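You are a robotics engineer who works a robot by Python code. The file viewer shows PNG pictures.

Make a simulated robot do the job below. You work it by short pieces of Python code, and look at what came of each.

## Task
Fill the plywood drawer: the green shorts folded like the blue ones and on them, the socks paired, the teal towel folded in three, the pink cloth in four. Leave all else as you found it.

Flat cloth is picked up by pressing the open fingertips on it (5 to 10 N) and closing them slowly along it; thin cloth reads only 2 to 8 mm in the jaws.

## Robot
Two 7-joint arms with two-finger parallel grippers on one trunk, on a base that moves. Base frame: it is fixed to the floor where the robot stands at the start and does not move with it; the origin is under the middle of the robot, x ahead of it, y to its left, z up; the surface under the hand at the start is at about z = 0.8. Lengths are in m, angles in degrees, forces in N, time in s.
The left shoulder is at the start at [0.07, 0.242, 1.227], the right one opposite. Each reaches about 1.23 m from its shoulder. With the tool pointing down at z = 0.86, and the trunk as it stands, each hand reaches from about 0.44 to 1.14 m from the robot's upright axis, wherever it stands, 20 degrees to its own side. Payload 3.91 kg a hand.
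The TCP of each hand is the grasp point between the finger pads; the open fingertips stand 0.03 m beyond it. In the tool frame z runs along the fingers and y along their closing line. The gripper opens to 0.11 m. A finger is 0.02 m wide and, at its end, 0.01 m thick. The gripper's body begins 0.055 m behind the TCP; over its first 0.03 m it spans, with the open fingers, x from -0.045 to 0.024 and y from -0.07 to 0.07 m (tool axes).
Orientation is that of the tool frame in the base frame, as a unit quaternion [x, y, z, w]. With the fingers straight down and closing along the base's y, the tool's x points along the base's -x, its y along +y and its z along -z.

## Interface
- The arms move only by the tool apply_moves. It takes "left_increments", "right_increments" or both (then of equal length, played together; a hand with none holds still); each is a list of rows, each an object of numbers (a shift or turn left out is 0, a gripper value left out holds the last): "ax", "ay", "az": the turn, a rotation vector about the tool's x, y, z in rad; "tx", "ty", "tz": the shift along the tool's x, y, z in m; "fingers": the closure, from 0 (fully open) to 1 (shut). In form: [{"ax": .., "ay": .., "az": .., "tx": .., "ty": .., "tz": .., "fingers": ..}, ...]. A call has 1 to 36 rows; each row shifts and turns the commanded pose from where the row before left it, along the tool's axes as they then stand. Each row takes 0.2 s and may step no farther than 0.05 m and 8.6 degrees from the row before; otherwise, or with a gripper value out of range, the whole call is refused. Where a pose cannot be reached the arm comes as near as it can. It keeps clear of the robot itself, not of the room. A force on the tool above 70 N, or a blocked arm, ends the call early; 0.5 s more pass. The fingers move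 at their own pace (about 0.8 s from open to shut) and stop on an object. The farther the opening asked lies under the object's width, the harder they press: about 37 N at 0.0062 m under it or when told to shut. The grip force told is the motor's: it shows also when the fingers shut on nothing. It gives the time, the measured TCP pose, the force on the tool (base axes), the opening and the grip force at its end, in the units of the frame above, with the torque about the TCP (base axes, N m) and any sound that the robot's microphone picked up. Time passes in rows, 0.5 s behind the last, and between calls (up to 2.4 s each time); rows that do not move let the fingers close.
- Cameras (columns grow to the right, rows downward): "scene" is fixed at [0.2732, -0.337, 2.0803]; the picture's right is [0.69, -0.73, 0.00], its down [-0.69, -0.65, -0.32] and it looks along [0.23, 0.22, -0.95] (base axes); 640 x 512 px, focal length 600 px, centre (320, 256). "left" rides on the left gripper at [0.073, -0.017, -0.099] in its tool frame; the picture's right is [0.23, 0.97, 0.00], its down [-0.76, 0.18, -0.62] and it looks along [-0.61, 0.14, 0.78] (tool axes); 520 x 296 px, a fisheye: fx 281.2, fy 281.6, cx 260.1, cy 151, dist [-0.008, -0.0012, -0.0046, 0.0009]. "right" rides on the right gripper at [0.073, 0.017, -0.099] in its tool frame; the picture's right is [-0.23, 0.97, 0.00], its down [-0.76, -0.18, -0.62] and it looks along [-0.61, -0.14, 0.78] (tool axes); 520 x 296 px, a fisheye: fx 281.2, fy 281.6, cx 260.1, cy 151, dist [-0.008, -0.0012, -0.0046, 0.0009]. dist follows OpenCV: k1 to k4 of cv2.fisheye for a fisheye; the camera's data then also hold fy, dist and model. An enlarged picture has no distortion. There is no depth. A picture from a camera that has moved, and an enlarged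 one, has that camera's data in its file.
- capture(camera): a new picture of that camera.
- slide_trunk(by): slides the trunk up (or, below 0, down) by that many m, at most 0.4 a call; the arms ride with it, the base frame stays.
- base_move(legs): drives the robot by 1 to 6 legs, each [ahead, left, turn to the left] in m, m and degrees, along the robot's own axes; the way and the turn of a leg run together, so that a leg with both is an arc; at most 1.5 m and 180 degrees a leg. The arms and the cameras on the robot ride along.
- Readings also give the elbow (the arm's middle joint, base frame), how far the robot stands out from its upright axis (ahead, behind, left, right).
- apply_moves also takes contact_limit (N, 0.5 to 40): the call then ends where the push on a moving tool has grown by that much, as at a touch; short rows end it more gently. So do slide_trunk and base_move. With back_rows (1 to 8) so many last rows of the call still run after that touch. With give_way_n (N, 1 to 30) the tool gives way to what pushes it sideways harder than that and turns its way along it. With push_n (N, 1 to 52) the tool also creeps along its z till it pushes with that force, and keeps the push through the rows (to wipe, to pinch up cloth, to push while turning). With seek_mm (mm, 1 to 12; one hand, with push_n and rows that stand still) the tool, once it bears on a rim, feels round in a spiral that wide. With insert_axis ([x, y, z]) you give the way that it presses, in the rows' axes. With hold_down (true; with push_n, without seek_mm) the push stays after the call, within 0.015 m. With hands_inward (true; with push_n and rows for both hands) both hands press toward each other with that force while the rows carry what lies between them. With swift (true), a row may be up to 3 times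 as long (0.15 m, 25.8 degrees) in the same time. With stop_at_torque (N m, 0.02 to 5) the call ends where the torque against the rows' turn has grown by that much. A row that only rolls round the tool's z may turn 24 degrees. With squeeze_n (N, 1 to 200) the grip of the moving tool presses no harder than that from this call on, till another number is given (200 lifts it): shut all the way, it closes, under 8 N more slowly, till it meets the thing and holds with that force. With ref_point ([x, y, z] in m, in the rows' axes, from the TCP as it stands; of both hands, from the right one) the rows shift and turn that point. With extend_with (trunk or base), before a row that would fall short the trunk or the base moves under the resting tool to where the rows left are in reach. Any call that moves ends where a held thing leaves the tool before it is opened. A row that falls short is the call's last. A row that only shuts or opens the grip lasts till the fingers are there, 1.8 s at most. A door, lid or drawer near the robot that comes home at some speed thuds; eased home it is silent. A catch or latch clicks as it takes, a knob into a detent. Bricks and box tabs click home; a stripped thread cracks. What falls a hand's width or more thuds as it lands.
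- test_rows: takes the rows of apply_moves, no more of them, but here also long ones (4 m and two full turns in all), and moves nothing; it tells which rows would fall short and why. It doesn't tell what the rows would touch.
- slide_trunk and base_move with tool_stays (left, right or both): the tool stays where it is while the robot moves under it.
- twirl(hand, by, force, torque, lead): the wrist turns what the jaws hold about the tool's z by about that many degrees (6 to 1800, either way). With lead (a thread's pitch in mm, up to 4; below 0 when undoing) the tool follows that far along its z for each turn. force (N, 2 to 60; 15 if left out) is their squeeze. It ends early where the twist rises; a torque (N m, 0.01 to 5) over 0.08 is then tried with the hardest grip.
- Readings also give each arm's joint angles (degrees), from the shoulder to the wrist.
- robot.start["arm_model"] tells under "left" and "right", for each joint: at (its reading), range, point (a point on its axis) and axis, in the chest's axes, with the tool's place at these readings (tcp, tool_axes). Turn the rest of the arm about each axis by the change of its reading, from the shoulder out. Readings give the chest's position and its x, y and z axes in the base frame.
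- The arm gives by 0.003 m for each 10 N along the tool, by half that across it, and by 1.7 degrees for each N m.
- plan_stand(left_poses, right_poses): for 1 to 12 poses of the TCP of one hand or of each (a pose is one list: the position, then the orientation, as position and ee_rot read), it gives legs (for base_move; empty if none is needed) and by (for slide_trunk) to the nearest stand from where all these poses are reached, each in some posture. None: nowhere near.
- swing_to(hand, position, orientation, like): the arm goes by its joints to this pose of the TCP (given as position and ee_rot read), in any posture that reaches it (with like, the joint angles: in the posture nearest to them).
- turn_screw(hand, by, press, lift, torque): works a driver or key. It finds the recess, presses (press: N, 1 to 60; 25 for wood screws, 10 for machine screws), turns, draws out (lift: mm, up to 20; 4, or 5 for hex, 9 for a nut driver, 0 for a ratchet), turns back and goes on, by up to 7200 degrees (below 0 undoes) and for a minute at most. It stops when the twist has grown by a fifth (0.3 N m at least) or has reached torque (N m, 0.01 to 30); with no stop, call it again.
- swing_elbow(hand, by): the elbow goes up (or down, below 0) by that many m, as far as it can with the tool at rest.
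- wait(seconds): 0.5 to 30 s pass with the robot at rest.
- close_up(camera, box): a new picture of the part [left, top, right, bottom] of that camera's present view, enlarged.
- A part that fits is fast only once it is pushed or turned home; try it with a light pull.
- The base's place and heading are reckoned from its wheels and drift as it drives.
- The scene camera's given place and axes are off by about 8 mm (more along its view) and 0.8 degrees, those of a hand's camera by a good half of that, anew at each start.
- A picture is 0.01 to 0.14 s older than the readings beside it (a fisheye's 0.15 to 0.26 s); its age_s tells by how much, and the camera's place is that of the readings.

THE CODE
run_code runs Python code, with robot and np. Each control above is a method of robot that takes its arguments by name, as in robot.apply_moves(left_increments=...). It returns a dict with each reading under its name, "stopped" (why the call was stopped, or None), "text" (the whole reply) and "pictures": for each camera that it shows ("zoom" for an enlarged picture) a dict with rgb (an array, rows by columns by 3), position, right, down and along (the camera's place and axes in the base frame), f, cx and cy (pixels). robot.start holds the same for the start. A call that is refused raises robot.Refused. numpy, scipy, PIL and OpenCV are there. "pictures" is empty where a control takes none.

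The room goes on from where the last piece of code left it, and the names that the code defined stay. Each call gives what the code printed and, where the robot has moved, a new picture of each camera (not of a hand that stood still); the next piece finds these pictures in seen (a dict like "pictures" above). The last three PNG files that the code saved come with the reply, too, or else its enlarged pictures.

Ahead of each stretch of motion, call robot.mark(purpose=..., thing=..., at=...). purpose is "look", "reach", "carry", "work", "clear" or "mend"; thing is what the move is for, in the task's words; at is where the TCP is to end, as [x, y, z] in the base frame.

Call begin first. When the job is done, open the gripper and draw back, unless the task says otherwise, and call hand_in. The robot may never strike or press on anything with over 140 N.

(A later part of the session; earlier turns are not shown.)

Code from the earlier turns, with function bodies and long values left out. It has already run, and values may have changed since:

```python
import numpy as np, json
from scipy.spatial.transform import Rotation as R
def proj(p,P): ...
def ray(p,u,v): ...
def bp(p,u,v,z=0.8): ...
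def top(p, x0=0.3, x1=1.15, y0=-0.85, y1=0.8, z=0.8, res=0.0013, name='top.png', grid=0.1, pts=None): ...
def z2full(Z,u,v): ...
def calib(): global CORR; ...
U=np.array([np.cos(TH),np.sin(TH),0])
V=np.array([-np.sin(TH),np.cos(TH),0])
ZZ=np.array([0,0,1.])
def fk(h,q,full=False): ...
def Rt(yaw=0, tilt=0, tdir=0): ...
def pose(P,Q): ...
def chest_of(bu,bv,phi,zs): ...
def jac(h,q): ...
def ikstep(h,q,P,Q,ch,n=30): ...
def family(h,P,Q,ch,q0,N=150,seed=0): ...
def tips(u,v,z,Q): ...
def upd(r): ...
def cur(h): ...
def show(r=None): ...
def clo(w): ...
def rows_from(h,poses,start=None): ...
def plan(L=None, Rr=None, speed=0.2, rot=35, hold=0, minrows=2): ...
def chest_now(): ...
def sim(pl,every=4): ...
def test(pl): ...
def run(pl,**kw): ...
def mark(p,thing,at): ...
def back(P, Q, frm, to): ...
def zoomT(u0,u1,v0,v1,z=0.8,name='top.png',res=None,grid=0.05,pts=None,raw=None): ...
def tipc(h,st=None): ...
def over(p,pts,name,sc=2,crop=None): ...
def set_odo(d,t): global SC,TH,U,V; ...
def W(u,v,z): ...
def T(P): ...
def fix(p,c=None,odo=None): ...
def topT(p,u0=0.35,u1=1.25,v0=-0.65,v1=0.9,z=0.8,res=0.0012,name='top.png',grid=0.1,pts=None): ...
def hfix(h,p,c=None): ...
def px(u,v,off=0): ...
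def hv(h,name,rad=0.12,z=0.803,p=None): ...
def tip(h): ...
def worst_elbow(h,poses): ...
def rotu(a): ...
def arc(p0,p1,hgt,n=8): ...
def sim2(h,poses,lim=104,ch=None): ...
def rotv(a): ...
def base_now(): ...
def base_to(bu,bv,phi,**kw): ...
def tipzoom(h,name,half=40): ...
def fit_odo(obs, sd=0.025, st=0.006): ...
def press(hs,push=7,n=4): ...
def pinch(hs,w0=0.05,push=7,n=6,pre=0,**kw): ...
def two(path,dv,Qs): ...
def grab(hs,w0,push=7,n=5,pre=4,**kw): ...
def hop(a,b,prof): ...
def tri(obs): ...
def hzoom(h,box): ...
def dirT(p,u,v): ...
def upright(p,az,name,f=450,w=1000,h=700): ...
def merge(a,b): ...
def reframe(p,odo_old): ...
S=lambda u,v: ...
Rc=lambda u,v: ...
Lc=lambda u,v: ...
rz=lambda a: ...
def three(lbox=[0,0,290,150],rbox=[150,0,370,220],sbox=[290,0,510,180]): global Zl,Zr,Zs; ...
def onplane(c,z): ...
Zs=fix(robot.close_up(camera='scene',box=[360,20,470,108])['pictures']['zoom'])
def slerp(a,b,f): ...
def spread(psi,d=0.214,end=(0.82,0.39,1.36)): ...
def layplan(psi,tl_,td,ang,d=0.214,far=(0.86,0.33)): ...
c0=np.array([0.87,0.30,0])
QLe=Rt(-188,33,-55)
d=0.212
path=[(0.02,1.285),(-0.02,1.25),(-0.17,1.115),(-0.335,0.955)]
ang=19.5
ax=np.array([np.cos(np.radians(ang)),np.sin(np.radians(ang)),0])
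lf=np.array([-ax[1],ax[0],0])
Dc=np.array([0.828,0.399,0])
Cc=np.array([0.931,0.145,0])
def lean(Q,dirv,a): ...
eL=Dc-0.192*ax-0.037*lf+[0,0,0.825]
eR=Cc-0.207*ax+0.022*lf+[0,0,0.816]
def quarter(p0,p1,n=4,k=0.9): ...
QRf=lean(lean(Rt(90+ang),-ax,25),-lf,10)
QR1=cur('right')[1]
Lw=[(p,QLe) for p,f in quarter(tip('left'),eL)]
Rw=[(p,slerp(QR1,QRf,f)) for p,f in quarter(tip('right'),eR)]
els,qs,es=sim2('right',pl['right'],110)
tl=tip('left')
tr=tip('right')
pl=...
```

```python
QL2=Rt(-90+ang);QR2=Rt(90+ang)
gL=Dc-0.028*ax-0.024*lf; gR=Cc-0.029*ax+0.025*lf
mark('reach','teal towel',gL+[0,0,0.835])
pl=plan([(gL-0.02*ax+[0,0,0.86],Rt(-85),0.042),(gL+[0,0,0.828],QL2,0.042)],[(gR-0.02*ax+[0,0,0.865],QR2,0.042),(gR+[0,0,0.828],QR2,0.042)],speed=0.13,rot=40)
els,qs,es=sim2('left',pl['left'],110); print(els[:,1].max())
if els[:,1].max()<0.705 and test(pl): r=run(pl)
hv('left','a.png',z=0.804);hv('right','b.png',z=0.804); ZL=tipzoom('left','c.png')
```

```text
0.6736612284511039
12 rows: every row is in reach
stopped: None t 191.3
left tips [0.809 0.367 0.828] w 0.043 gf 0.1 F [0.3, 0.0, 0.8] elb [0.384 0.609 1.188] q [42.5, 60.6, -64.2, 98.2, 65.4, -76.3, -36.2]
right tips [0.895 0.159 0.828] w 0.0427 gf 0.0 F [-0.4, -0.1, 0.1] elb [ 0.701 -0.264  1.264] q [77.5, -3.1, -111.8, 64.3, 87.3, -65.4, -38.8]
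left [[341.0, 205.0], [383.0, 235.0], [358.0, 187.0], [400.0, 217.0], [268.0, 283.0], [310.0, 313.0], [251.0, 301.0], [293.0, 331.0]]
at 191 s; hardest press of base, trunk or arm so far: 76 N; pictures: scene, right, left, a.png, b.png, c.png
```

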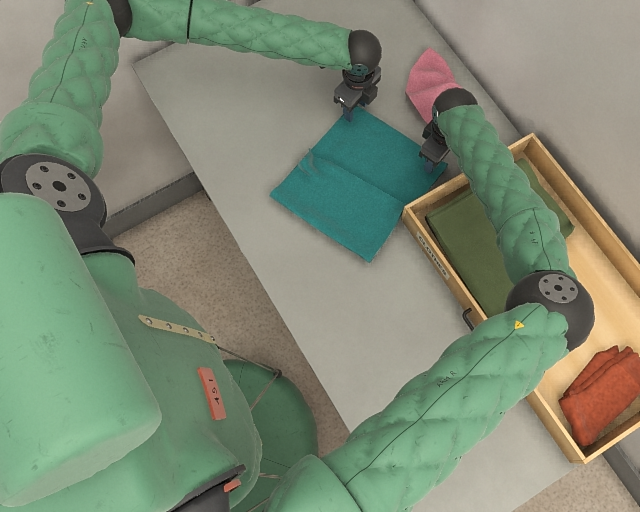

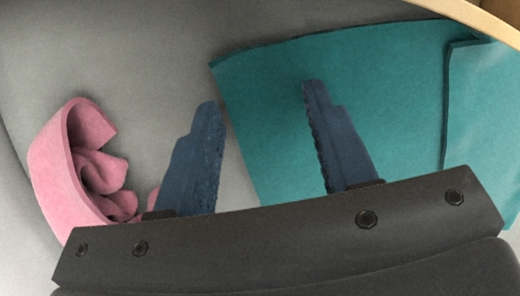

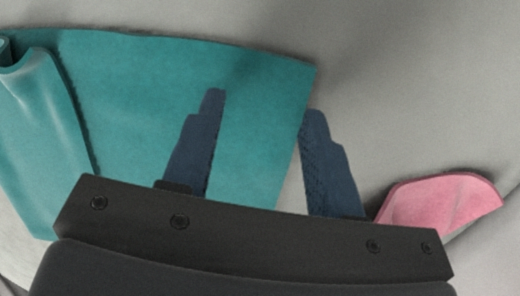

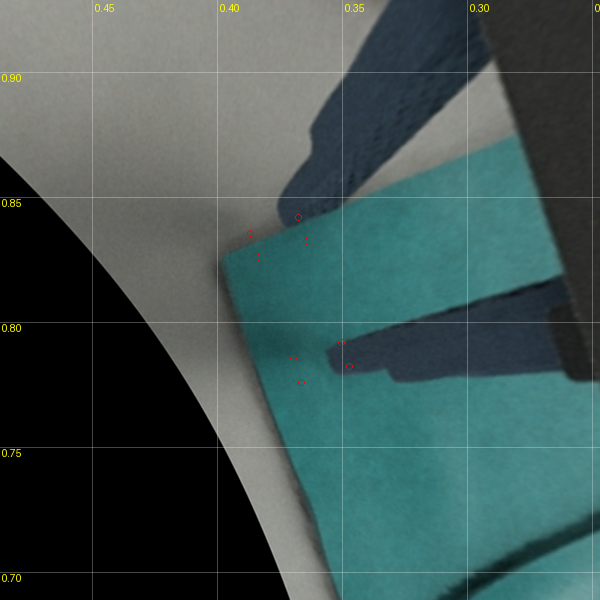

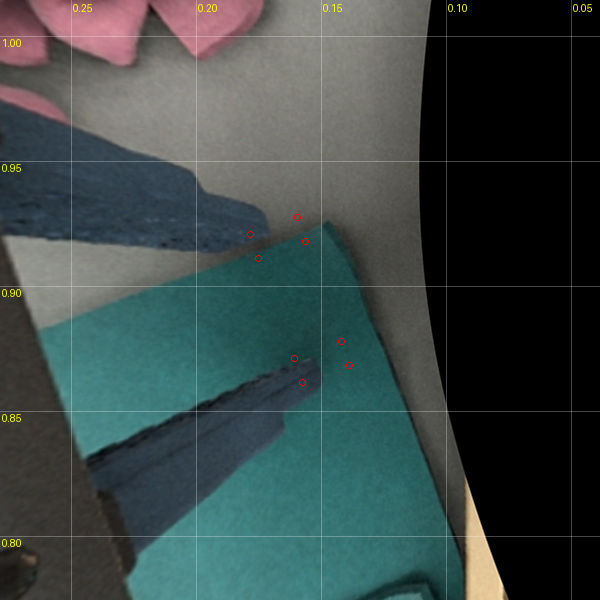

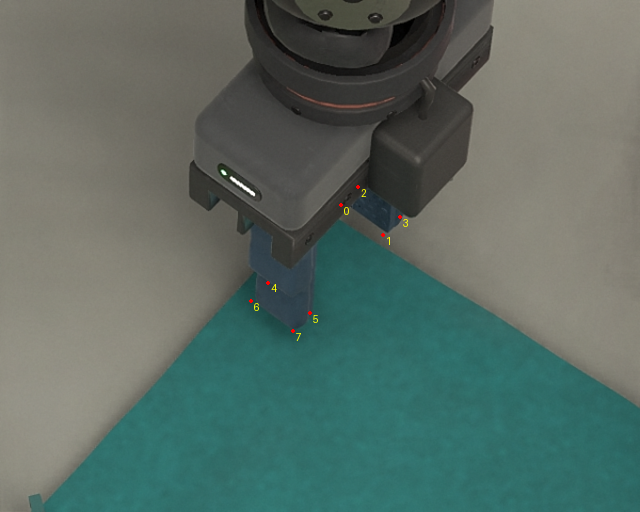

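```python
gL=gL-0.005*ax; gR=gR-0.008*ax+0.002*lf
r=run(plan([(gL+[0,0,0.81],QL2)],[(gR+[0,0,0.81],QR2)],speed=0.06))
r=grab({'left':-0.016*ax,'right':-0.016*ax},0.042,7,5,4)
Z=zoomT(0.45,1.0,0.0,0.5,z=0.805,name='a.png',pts=[tip('left'),tip('right')])
```

```text
stopped: None t 192.4
left tips [0.806 0.366 0.81 ] w 0.043 gf 0.1 F [0.4, 0.0, 0.7] elb [0.382 0.606 1.181] q [41.3, 60.0, -64.5, 97.3, 64.2, -75.1, -35.0]
right tips [0.888 0.158 0.81 ] w 0.0427 gf 0.0 F [0.0, 0.0, -0.1] elb [ 0.7   -0.262  1.258] q [76.7, -3.4, -113.3, 64.2, 86.5, -63.6, -37.8]
stopped: None t 195.1
left tips [0.792 0.36  0.804] w 0.0063 gf 10.2 F [2.0, -0.4, 6.7] elb [0.377 0.608 1.179] q [40.3, 60.3, -64.7, 98.6, 63.4, -74.7, -33.9]
right tips [0.873 0.154 0.803] w 0.0052 gf 9.0 F [1.9, 0.8, 6.5] elb [ 0.7   -0.269  1.254] q [76.4, -2.7, -113.5, 66.4, 85.1, -63.4, -35.7]
at 195 s; hardest press of base, trunk or arm so far: 76 N; pictures: scene, right, left, a.png
```

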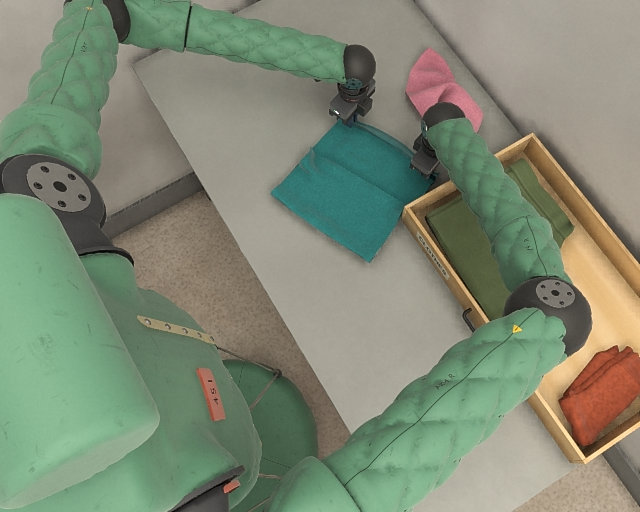

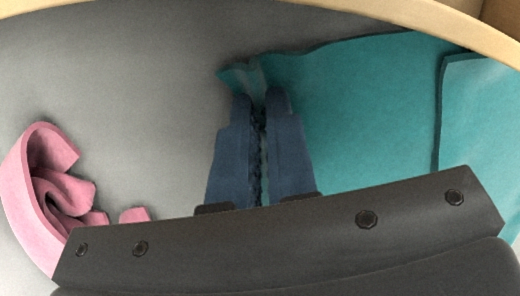

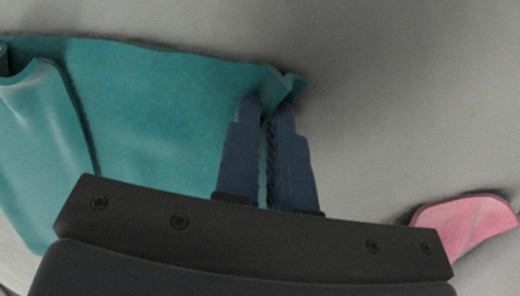

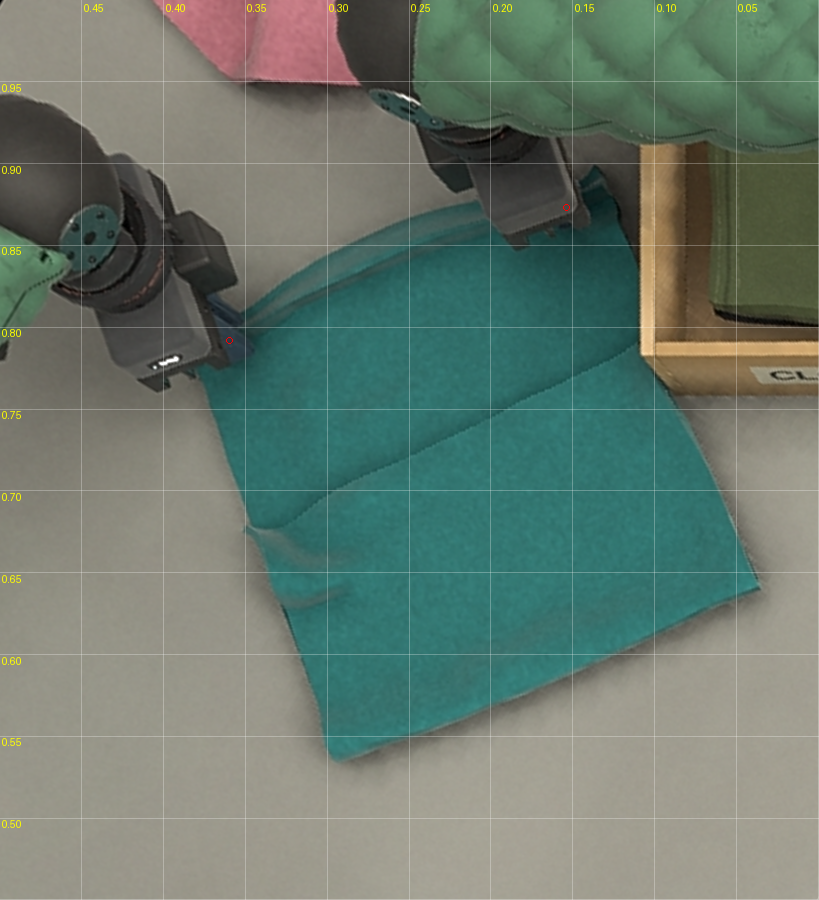

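```python
eL=Dc-0.243*ax-0.024*lf+[0,0,0.825]; eR=Cc-0.246*ax+0.027*lf+[0,0,0.825]
Lw=[(p,lean(QL2,ax,42*f)) for p,f in arc(tip('left'),eL,0.085,6)]; Rw=[(p,lean(QR2,ax,42*f)) for p,f in arc(tip('right'),eR,0.085,6)]
pl=plan(Lw,Rw,speed=0.09,rot=25)
els,qs,es=sim2('left',pl['left'],110); print(els[:,1].max(),es.max(),qs[-1])
els2,qs,es=sim2('right',pl['right'],110); print(es.max(),qs[-1])
mark('work','teal towel',eL-0.02*ax+[0,0,0.022])
if els[:,1].max()<0.705 and test(pl): r=run(pl)
Z=zoomT(0.45,1.0,0.0,0.5,z=0.81,name='a.png',pts=[tip('left'),tip('right')])
```

```text
0.6674439581620557 2.8672702820695118e-05 [ 20.162  69.852 -72.354 130.174  -5.088 -71.899  10.776]
5.225533430875184e-05 [  76.995    6.869 -126.849  109.606   16.968  -71.773   24.802]
17 rows: every row is in reach
stopped: None t 198.9
left tips [0.605 0.296 0.822] w 0.004 gf 37.4 F [-0.4, -1.1, 1.0] elb [0.25  0.652 1.194] q [17.9, 70.3, -70.7, 130.7, -6.4, -71.4, 11.1]
right tips [0.689 0.088 0.821] w 0.0049 gf 8.3 F [-0.5, -0.4, 0.0] elb [ 0.7   -0.364  1.247] q [76.4, 7.0, -126.7, 110.2, 16.0, -73.0, 24.9]
at 199 s; hardest press of base, trunk or arm so far: 76 N; pictures: scene, right, left, a.png
```

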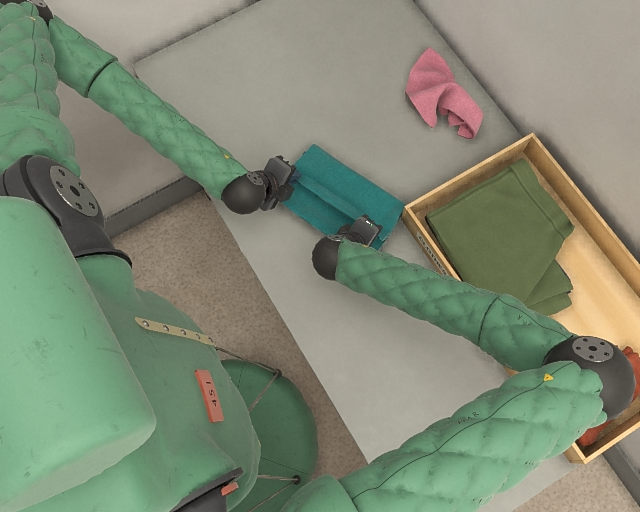

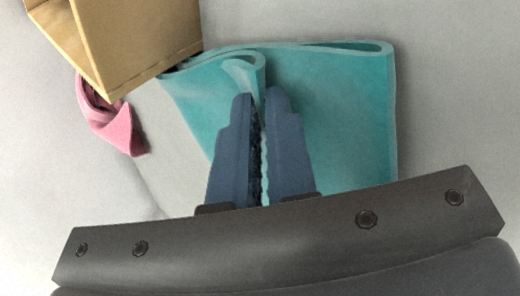

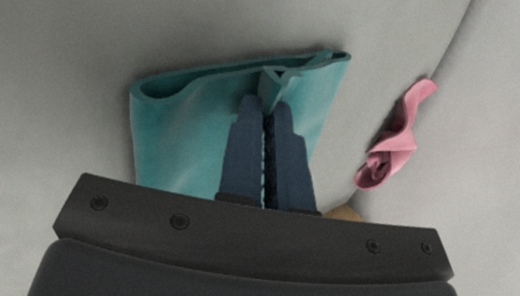

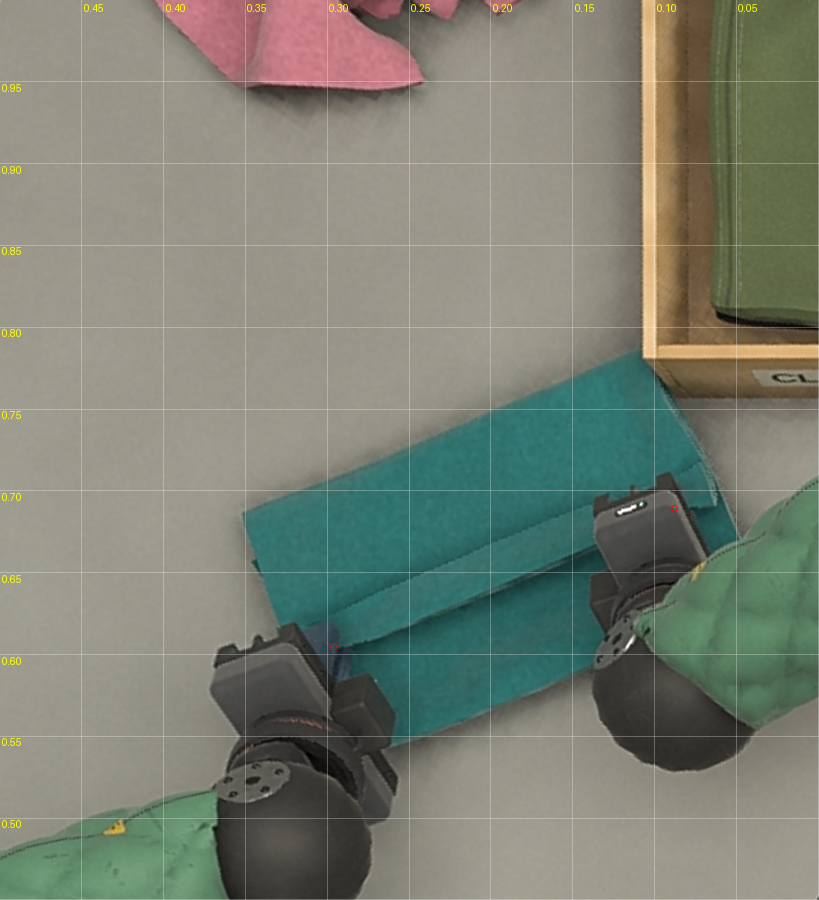

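```python
mark('clear','teal towel',(0.56,0.28,0.89))
tl=tip('left');tr=tip('right')
def rel(t,Q,Qend,side):
    return [(t+[0,0,0.006],lean(Q,ax,36),0.026),(t-0.012*ax+[0,0,0.003],lean(Q,ax,20),0.03),(t-0.04*ax+[0,0,0.001],lean(Q,ax,10),0.03),(t-0.058*ax+[0,0,0.004],lean(Q,ax,8),0.03),(t-0.06*ax+[0,0,0.03],lean(Q,ax,5),0.04),(t-0.015*ax+side*0.0*lf+[0,0,0.06],Qend,0.062)]
Q3=Rt(ang)
pl=plan(rel(tl,QL2,Rt(ang-35),1),rel(tr,QR2,Rt(ang+35),-1),speed=0.07,rot=38)
els,qs,es=sim2('left',pl['left'],110); print(els[:,1].max(),es.max())
if els[:,1].max()<0.705 and test(pl): r=run(pl)
Z=zoomT(0.45,0.9,-0.03,0.45,z=0.812,name='a.png',raw='b.png',pts=[tip('left'),tip('right')])
```

```text
0.6664071457517711 9.865384651883991e-05
17 rows: every row is in reach
stopped: None t 202.7
left tips [0.591 0.291 0.882] w 0.0625 gf 0.1 F [0.3, -0.1, 0.5] elb [0.278 0.662 1.236] q [28.1, 73.0, -59.8, 129.2, 57.9, -77.4, 39.3]
right tips [0.675 0.082 0.882] w 0.0617 gf 0.1 F [-0.2, 0.3, -0.3] elb [ 0.706 -0.39   1.279] q [79.0, 10.3, -110.7, 104.2, 72.9, -71.3, 44.5]
at 203 s; hardest press of base, trunk or arm so far: 76 N; pictures: scene, right, left, b.png, a.png
```

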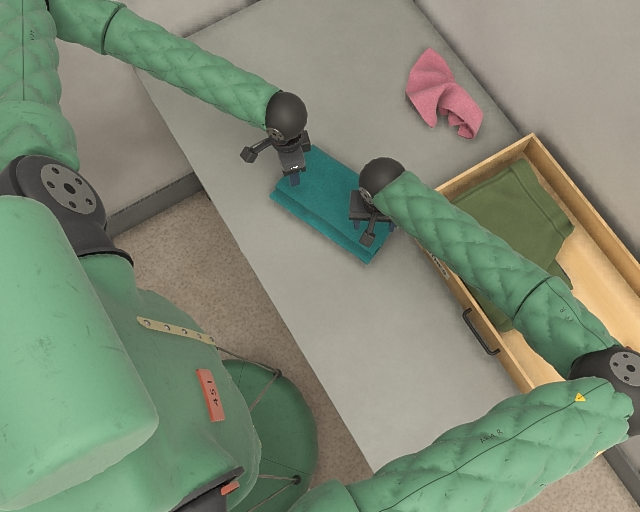

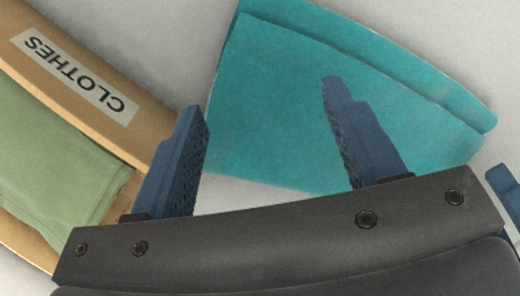

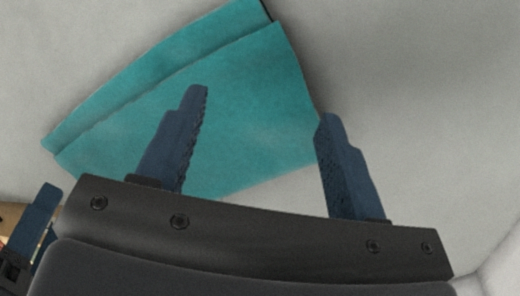

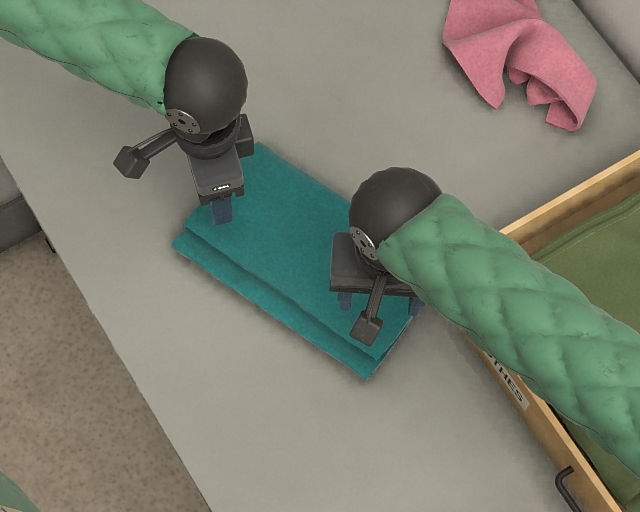

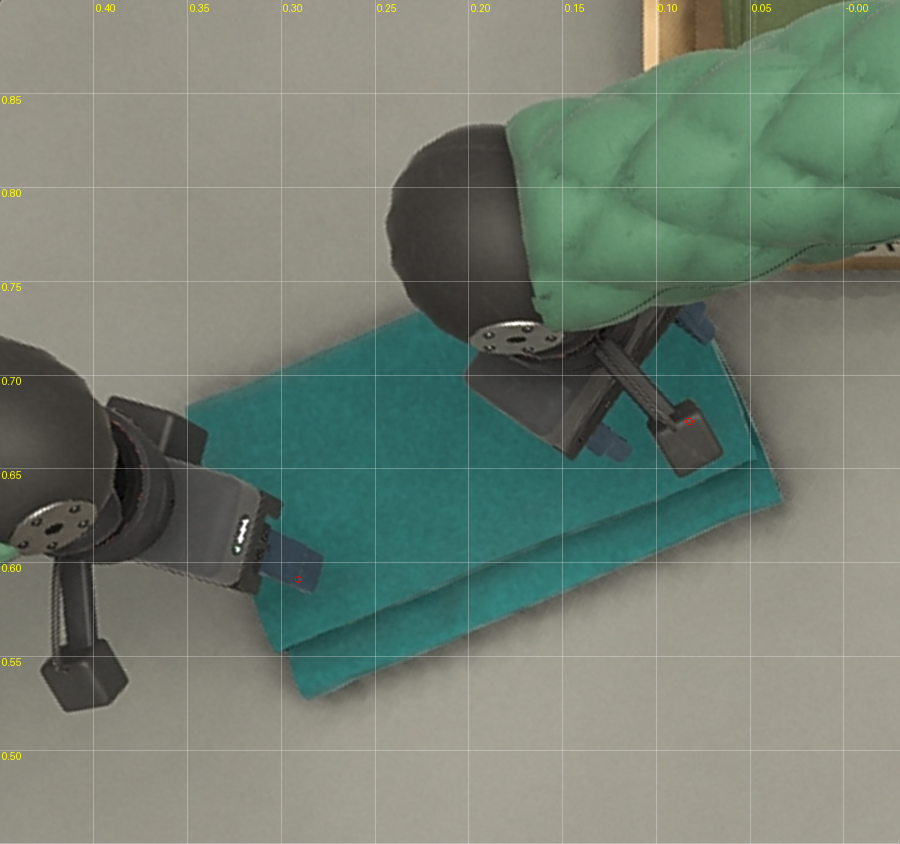

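```python
ang=22.5; ax=np.array([np.cos(np.radians(ang)),np.sin(np.radians(ang)),0]); lf=np.array([-ax[1],ax[0],0]); Q3=Rt(ang)
mL=np.array([0.605,0.319,0])+0.006*ax; mR=np.array([0.7095,0.069,0])+0.006*ax
gL=mL-0.034*lf; gR=mR+0.034*lf
pl=plan([(gL+[0,0,0.855],Q3,0.052),(gL+[0,0,0.835],Q3,0.052),(gL-0.019*lf+[0,0,0.81],Q3,0.01)],[(gR+[0,0,0.855],Q3,0.052),(gR+[0,0,0.835],Q3,0.052),(gR+0.019*lf+[0,0,0.81],Q3,0.01)])
print(np.linalg.norm(gL-gR)); test(pl)
pl=plan([(gL+[0,0,0.86],Q3,0.052),(gL+[0,0,0.835],Q3,0.052)],[(gR+[0,0,0.86],Q3,0.052),(gR+[0,0,0.835],Q3,0.052)],speed=0.1)
hv('left','a.png',0.2,0.812);hv('right','b.png',0.2,0.812)
```

```text
0.20296218601957264
8 rows: every row is in reach
at 203 s; hardest press of base, trunk or arm so far: 76 N; pictures: scene, a.png, b.png
```

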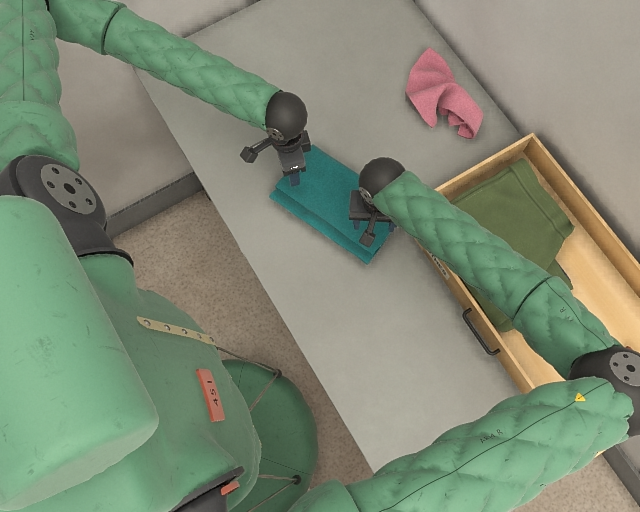

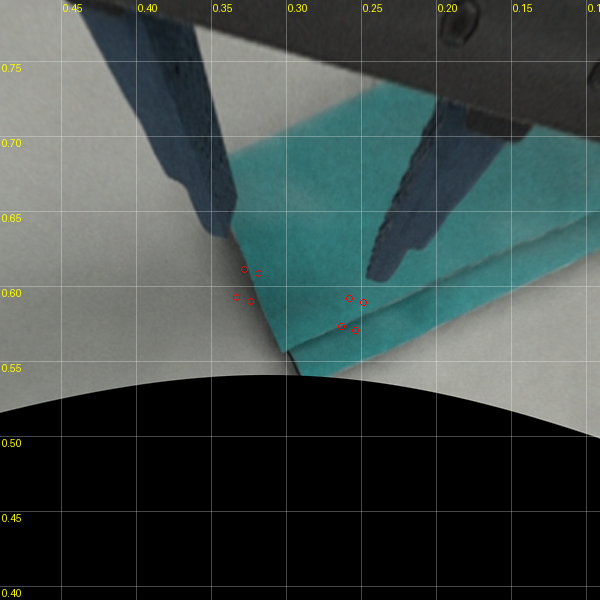

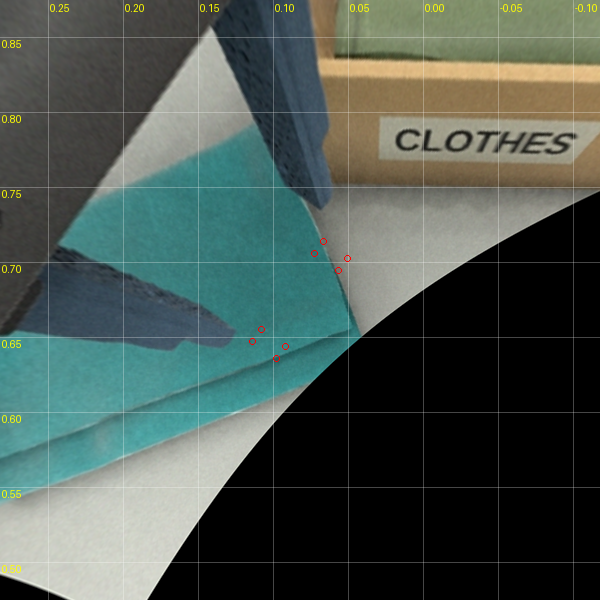

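```python
gL=gL+0.002*lf; gR=gR+0.001*lf
mark('reach','teal towel',gL+[0,0,0.84])
pl=plan([(gL+[0,0,0.86],Q3,0.052),(gL+[0,0,0.818],Q3,0.052)],[(gR+[0,0,0.86],Q3,0.052),(gR+[0,0,0.818],Q3,0.052)],speed=0.1)
r=run(pl)
r=grab({'left':-0.02*lf,'right':0.02*lf},0.052,9,6,6)
Z=zoomT(0.45,0.9,-0.03,0.45,z=0.812,name='a.png',raw='b.png',pts=[tip('left'),tip('right')])
```

```text
stopped: None t 205.0
left tips [0.623 0.293 0.817] w 0.0526 gf 0.2 F [0.1, 0.1, 0.9] elb [0.289 0.64  1.185] q [24.4, 67.2, -58.2, 121.0, 54.4, -76.1, 73.6]
right tips [0.702 0.104 0.818] w 0.0517 gf 0.0 F [-0.2, 0.0, -0.1] elb [ 0.692 -0.369  1.22 ] q [72.5, 8.1, -109.4, 95.3, 69.1, -70.6, 71.9]
stopped: None t 208.3
left tips [0.63  0.274 0.811] w 0.0108 gf 36.9 F [-0.2, 2.7, 10.4] elb [0.3   0.629 1.166] q [24.9, 64.5, -58.5, 120.2, 53.0, -77.7, 74.5]
right tips [0.695 0.122 0.809] w 0.0131 gf 34.3 F [-0.2, -2.9, 8.4] elb [ 0.689 -0.35   1.21 ] q [71.4, 6.0, -109.3, 93.4, 68.4, -71.0, 72.4]
at 208 s; hardest press of base, trunk or arm so far: 76 N; pictures: scene, right, left, b.png, a.png
```

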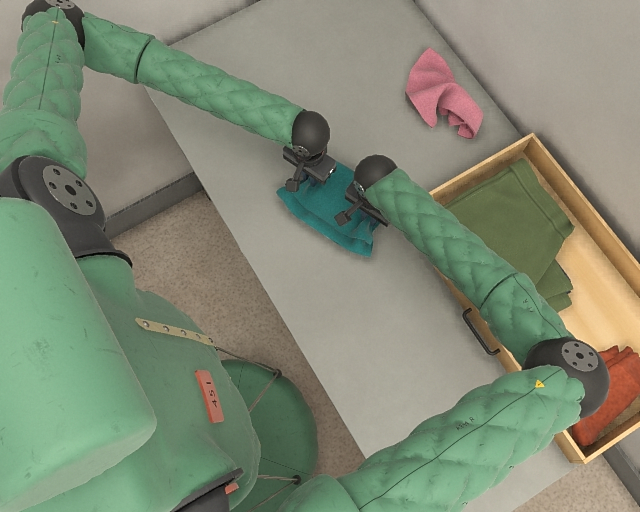

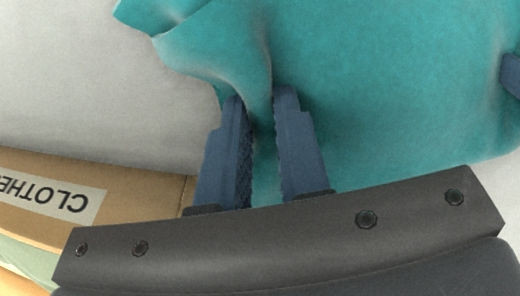

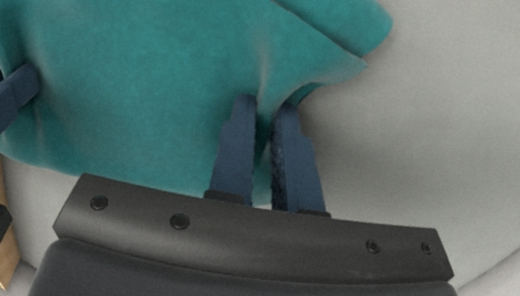

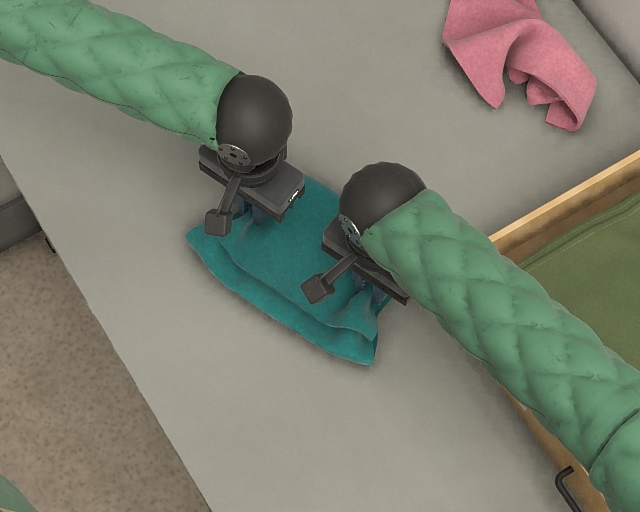

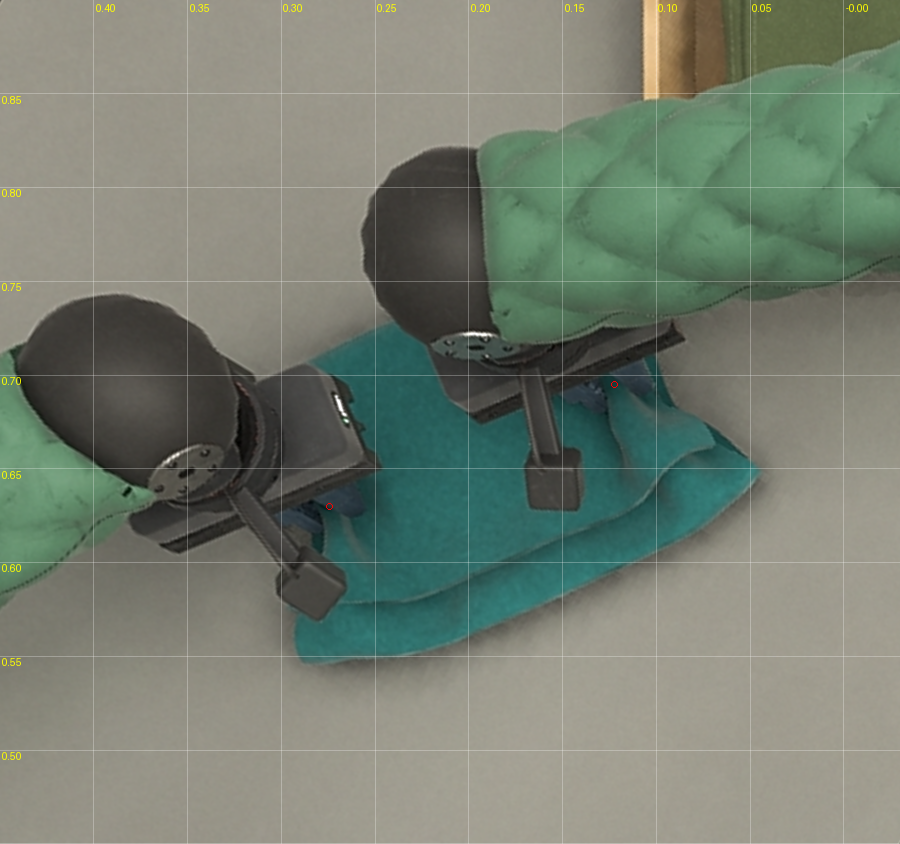

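```python
mark('carry','teal towel',(0.895,0.008,0.875))
tl=tip('left');tr=tip('right')
pl=plan([(tl+[0,0.003,0.04],Q3),(tl+[0.005,0.005,0.115],Q3)],[(tr+[0,0.003,0.042],Q3),(tr+[0.005,0.005,0.117],Q3)],speed=0.08)
r=run(pl)
three(lbox=[60,0,460,200],rbox=[60,0,460,200],sbox=[250,110,450,270])
```

```text
stopped: None t 210.5
left tips [0.635 0.279 0.923] w 0.0103 gf 37.2 F [0.2, -0.4, 0.2] elb [0.3   0.649 1.214] q [29.6, 69.3, -53.4, 127.6, 62.2, -84.3, 74.8]
right tips [0.7   0.127 0.923] w 0.0128 gf 32.8 F [-0.1, -0.4, -0.5] elb [ 0.707 -0.364  1.271] q [77.8, 7.6, -104.1, 100.1, 74.8, -76.6, 73.7]
at 211 s; hardest press of base, trunk or arm so far: 76 N; pictures: scene, right, left, a.png, b.png, c.png
```

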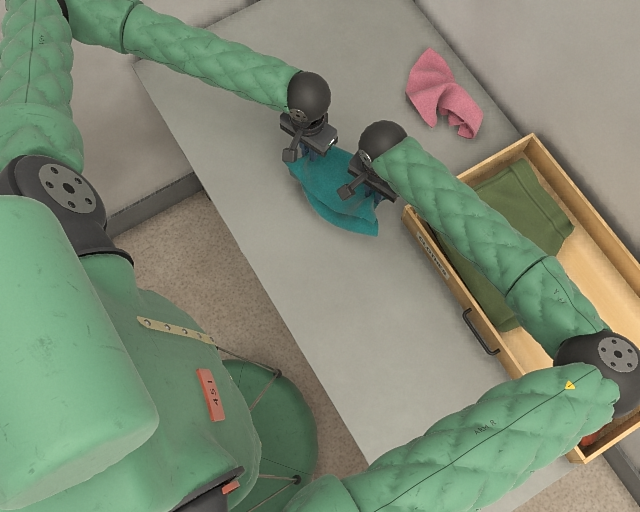

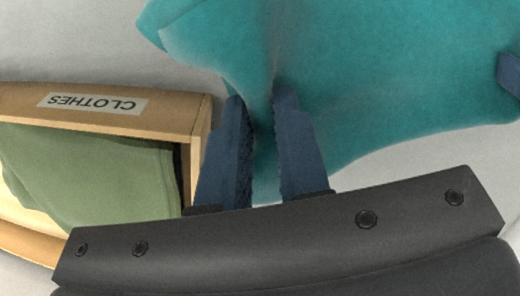

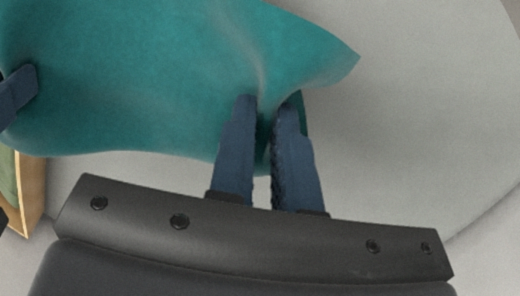

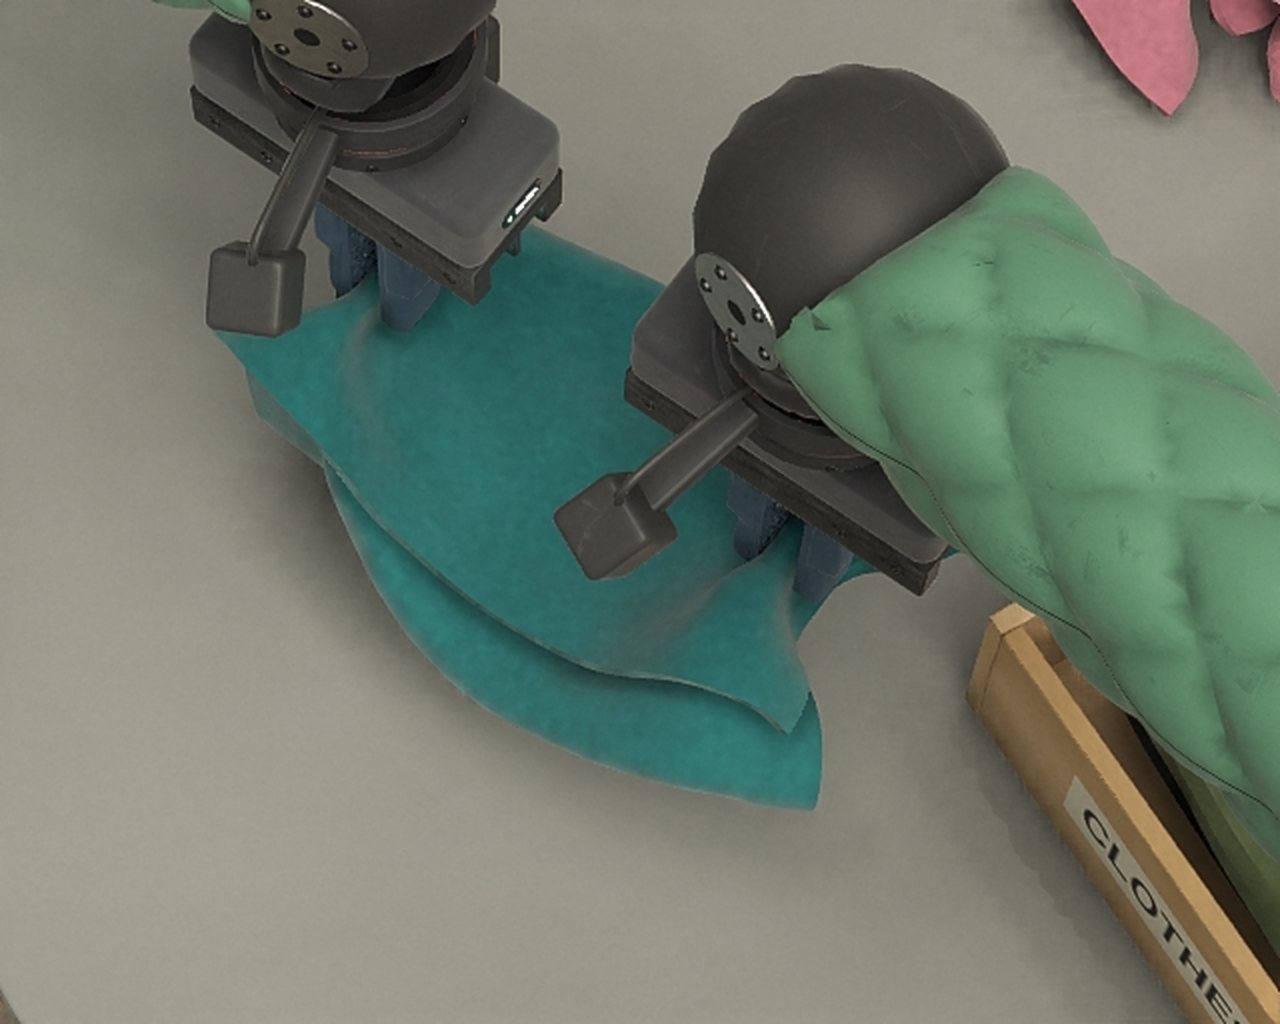

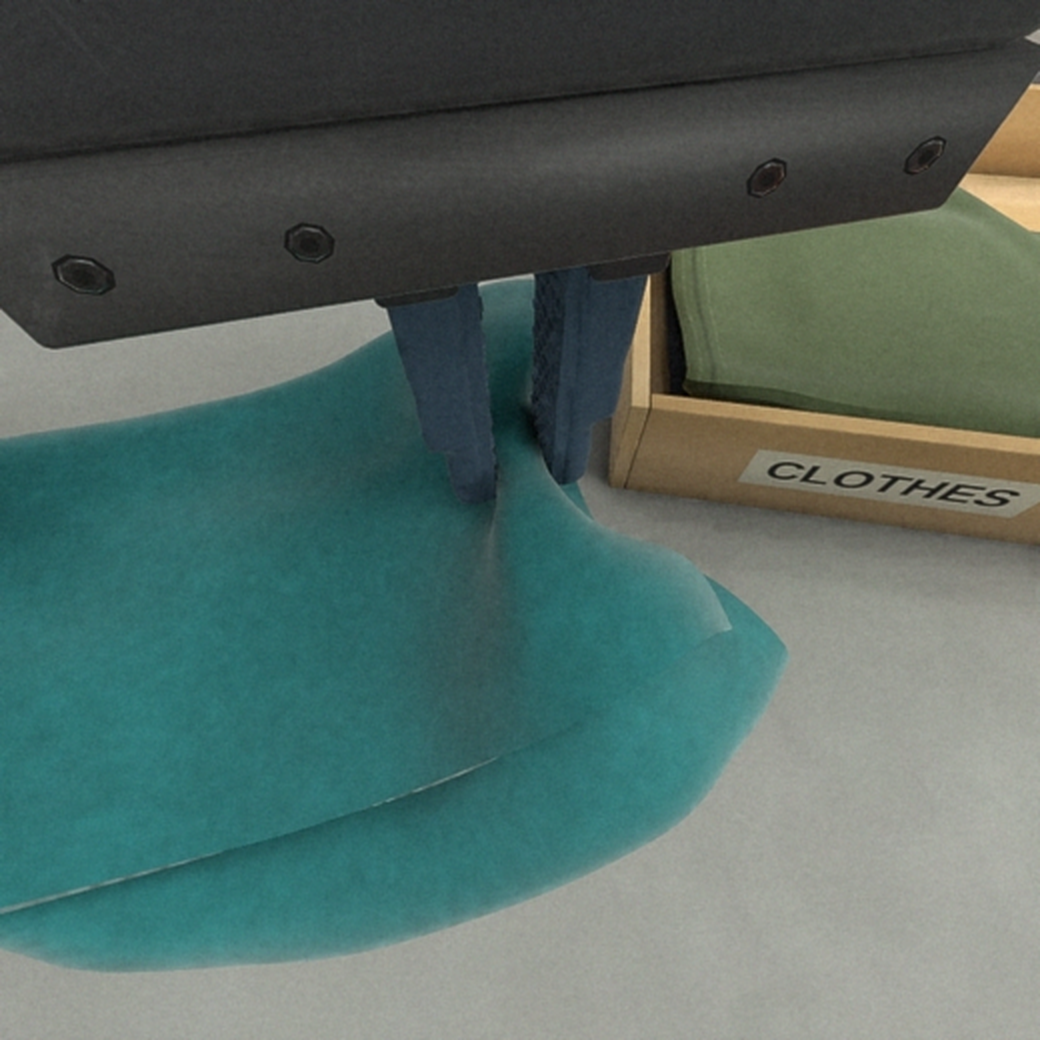

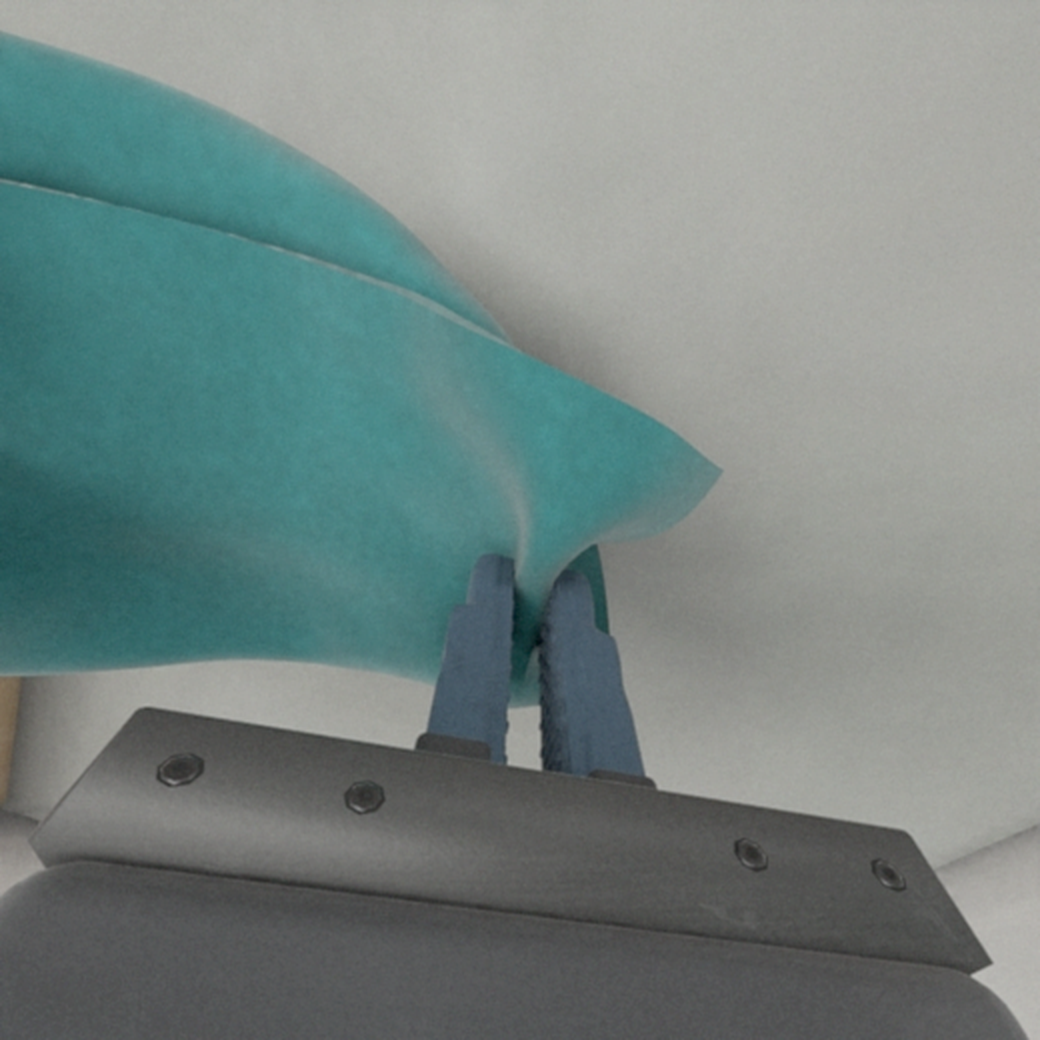

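```python
for uv in[(255,410),(245,365),(325,462),(400,620),(815,808)]:
    print(uv,[T(bp(Zs,uv[0]/2,uv[1]/2,z)) for z in(0.805,0.84,0.88)])
print(tri([S(815,808),Rc(788,655)]),tri([S(790,733),Rc(731,630)]),tri([S(215,330),Lc(722,471)]))
```

```text
(255, 410) [array([0.599, 0.315, 0.805]), array([0.592, 0.3  , 0.84 ]), array([0.584, 0.282, 0.88 ])]
(245, 365) [array([0.605, 0.333, 0.805]), array([0.598, 0.317, 0.84 ]), array([0.59 , 0.298, 0.88 ])]
(325, 462) [array([0.61 , 0.284, 0.805]), array([0.603, 0.269, 0.84 ]), array([0.595, 0.253, 0.88 ])]
(400, 620) [array([0.602, 0.217, 0.805]), array([0.595, 0.204, 0.84 ]), array([0.587, 0.189, 0.88 ])]
(815, 808) [array([0.69 , 0.08 , 0.805]), array([0.681, 0.07 , 0.84 ]), array([0.67, 0.06, 0.88])]
(array([0.665, 0.053, 0.905]), [0.0014, 0.0014]) (array([0.665, 0.074, 0.926]), [0.0003, 0.0003]) (array([0.58 , 0.299, 0.919]), [0.0017, 0.0017])
at 211 s; hardest press of base, trunk or arm so far: 76 N; pictures: none, as the robot has not moved
```

```python
mark('mend','teal towel',(0.707,0.309,0.843))
tl=tip('left');tr=tip('right'); dd=np.linalg.norm((tl-tr)[:2]); Lw=[];Rw=[]
for f,z in[(0.3,0.895),(0.65,0.855),(0.9,0.826),(1.0,0.815)]:
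    a=np.radians(22.5+(12-22.5)*f); pL=tl+0.08*ax*f; pL[2]=z; pR=pL-dd*np.array([-np.sin(a),np.cos(a),0])
    Lw.append((pL,Rt(np.degrees(a)))); Rw.append((pR,Rt(np.degrees(a))))
print(Lw[-1][0],Rw[-1][0])
pl=plan(Lw,Rw,speed=0.07)
if test(pl): r=run(pl)
Z=zoomT(0.5,0.95,0.0,0.48,z=0.812,name='a.png',raw='b.png',pts=[tip('left'),tip('right')])
```

```text
[0.709 0.31  0.815] [0.744 0.148 0.815]
11 rows: every row is in reach
stopped: None t 213.5
left tips [0.709 0.31  0.816] w 0.0101 gf 36.4 F [-0.1, -0.3, 1.9] elb [0.329 0.62  1.166] q [30.3, 62.7, -57.7, 111.5, 58.1, -77.6, 56.4]
right tips [0.744 0.148 0.816] w 0.0124 gf 31.4 F [0.3, -0.5, 1.5] elb [ 0.69  -0.325  1.211] q [71.3, 3.5, -106.8, 86.2, 70.8, -71.8, 77.1]
at 213 s; hardest press of base, trunk or arm so far: 76 N; pictures: scene, right, left, b.png, a.png
```

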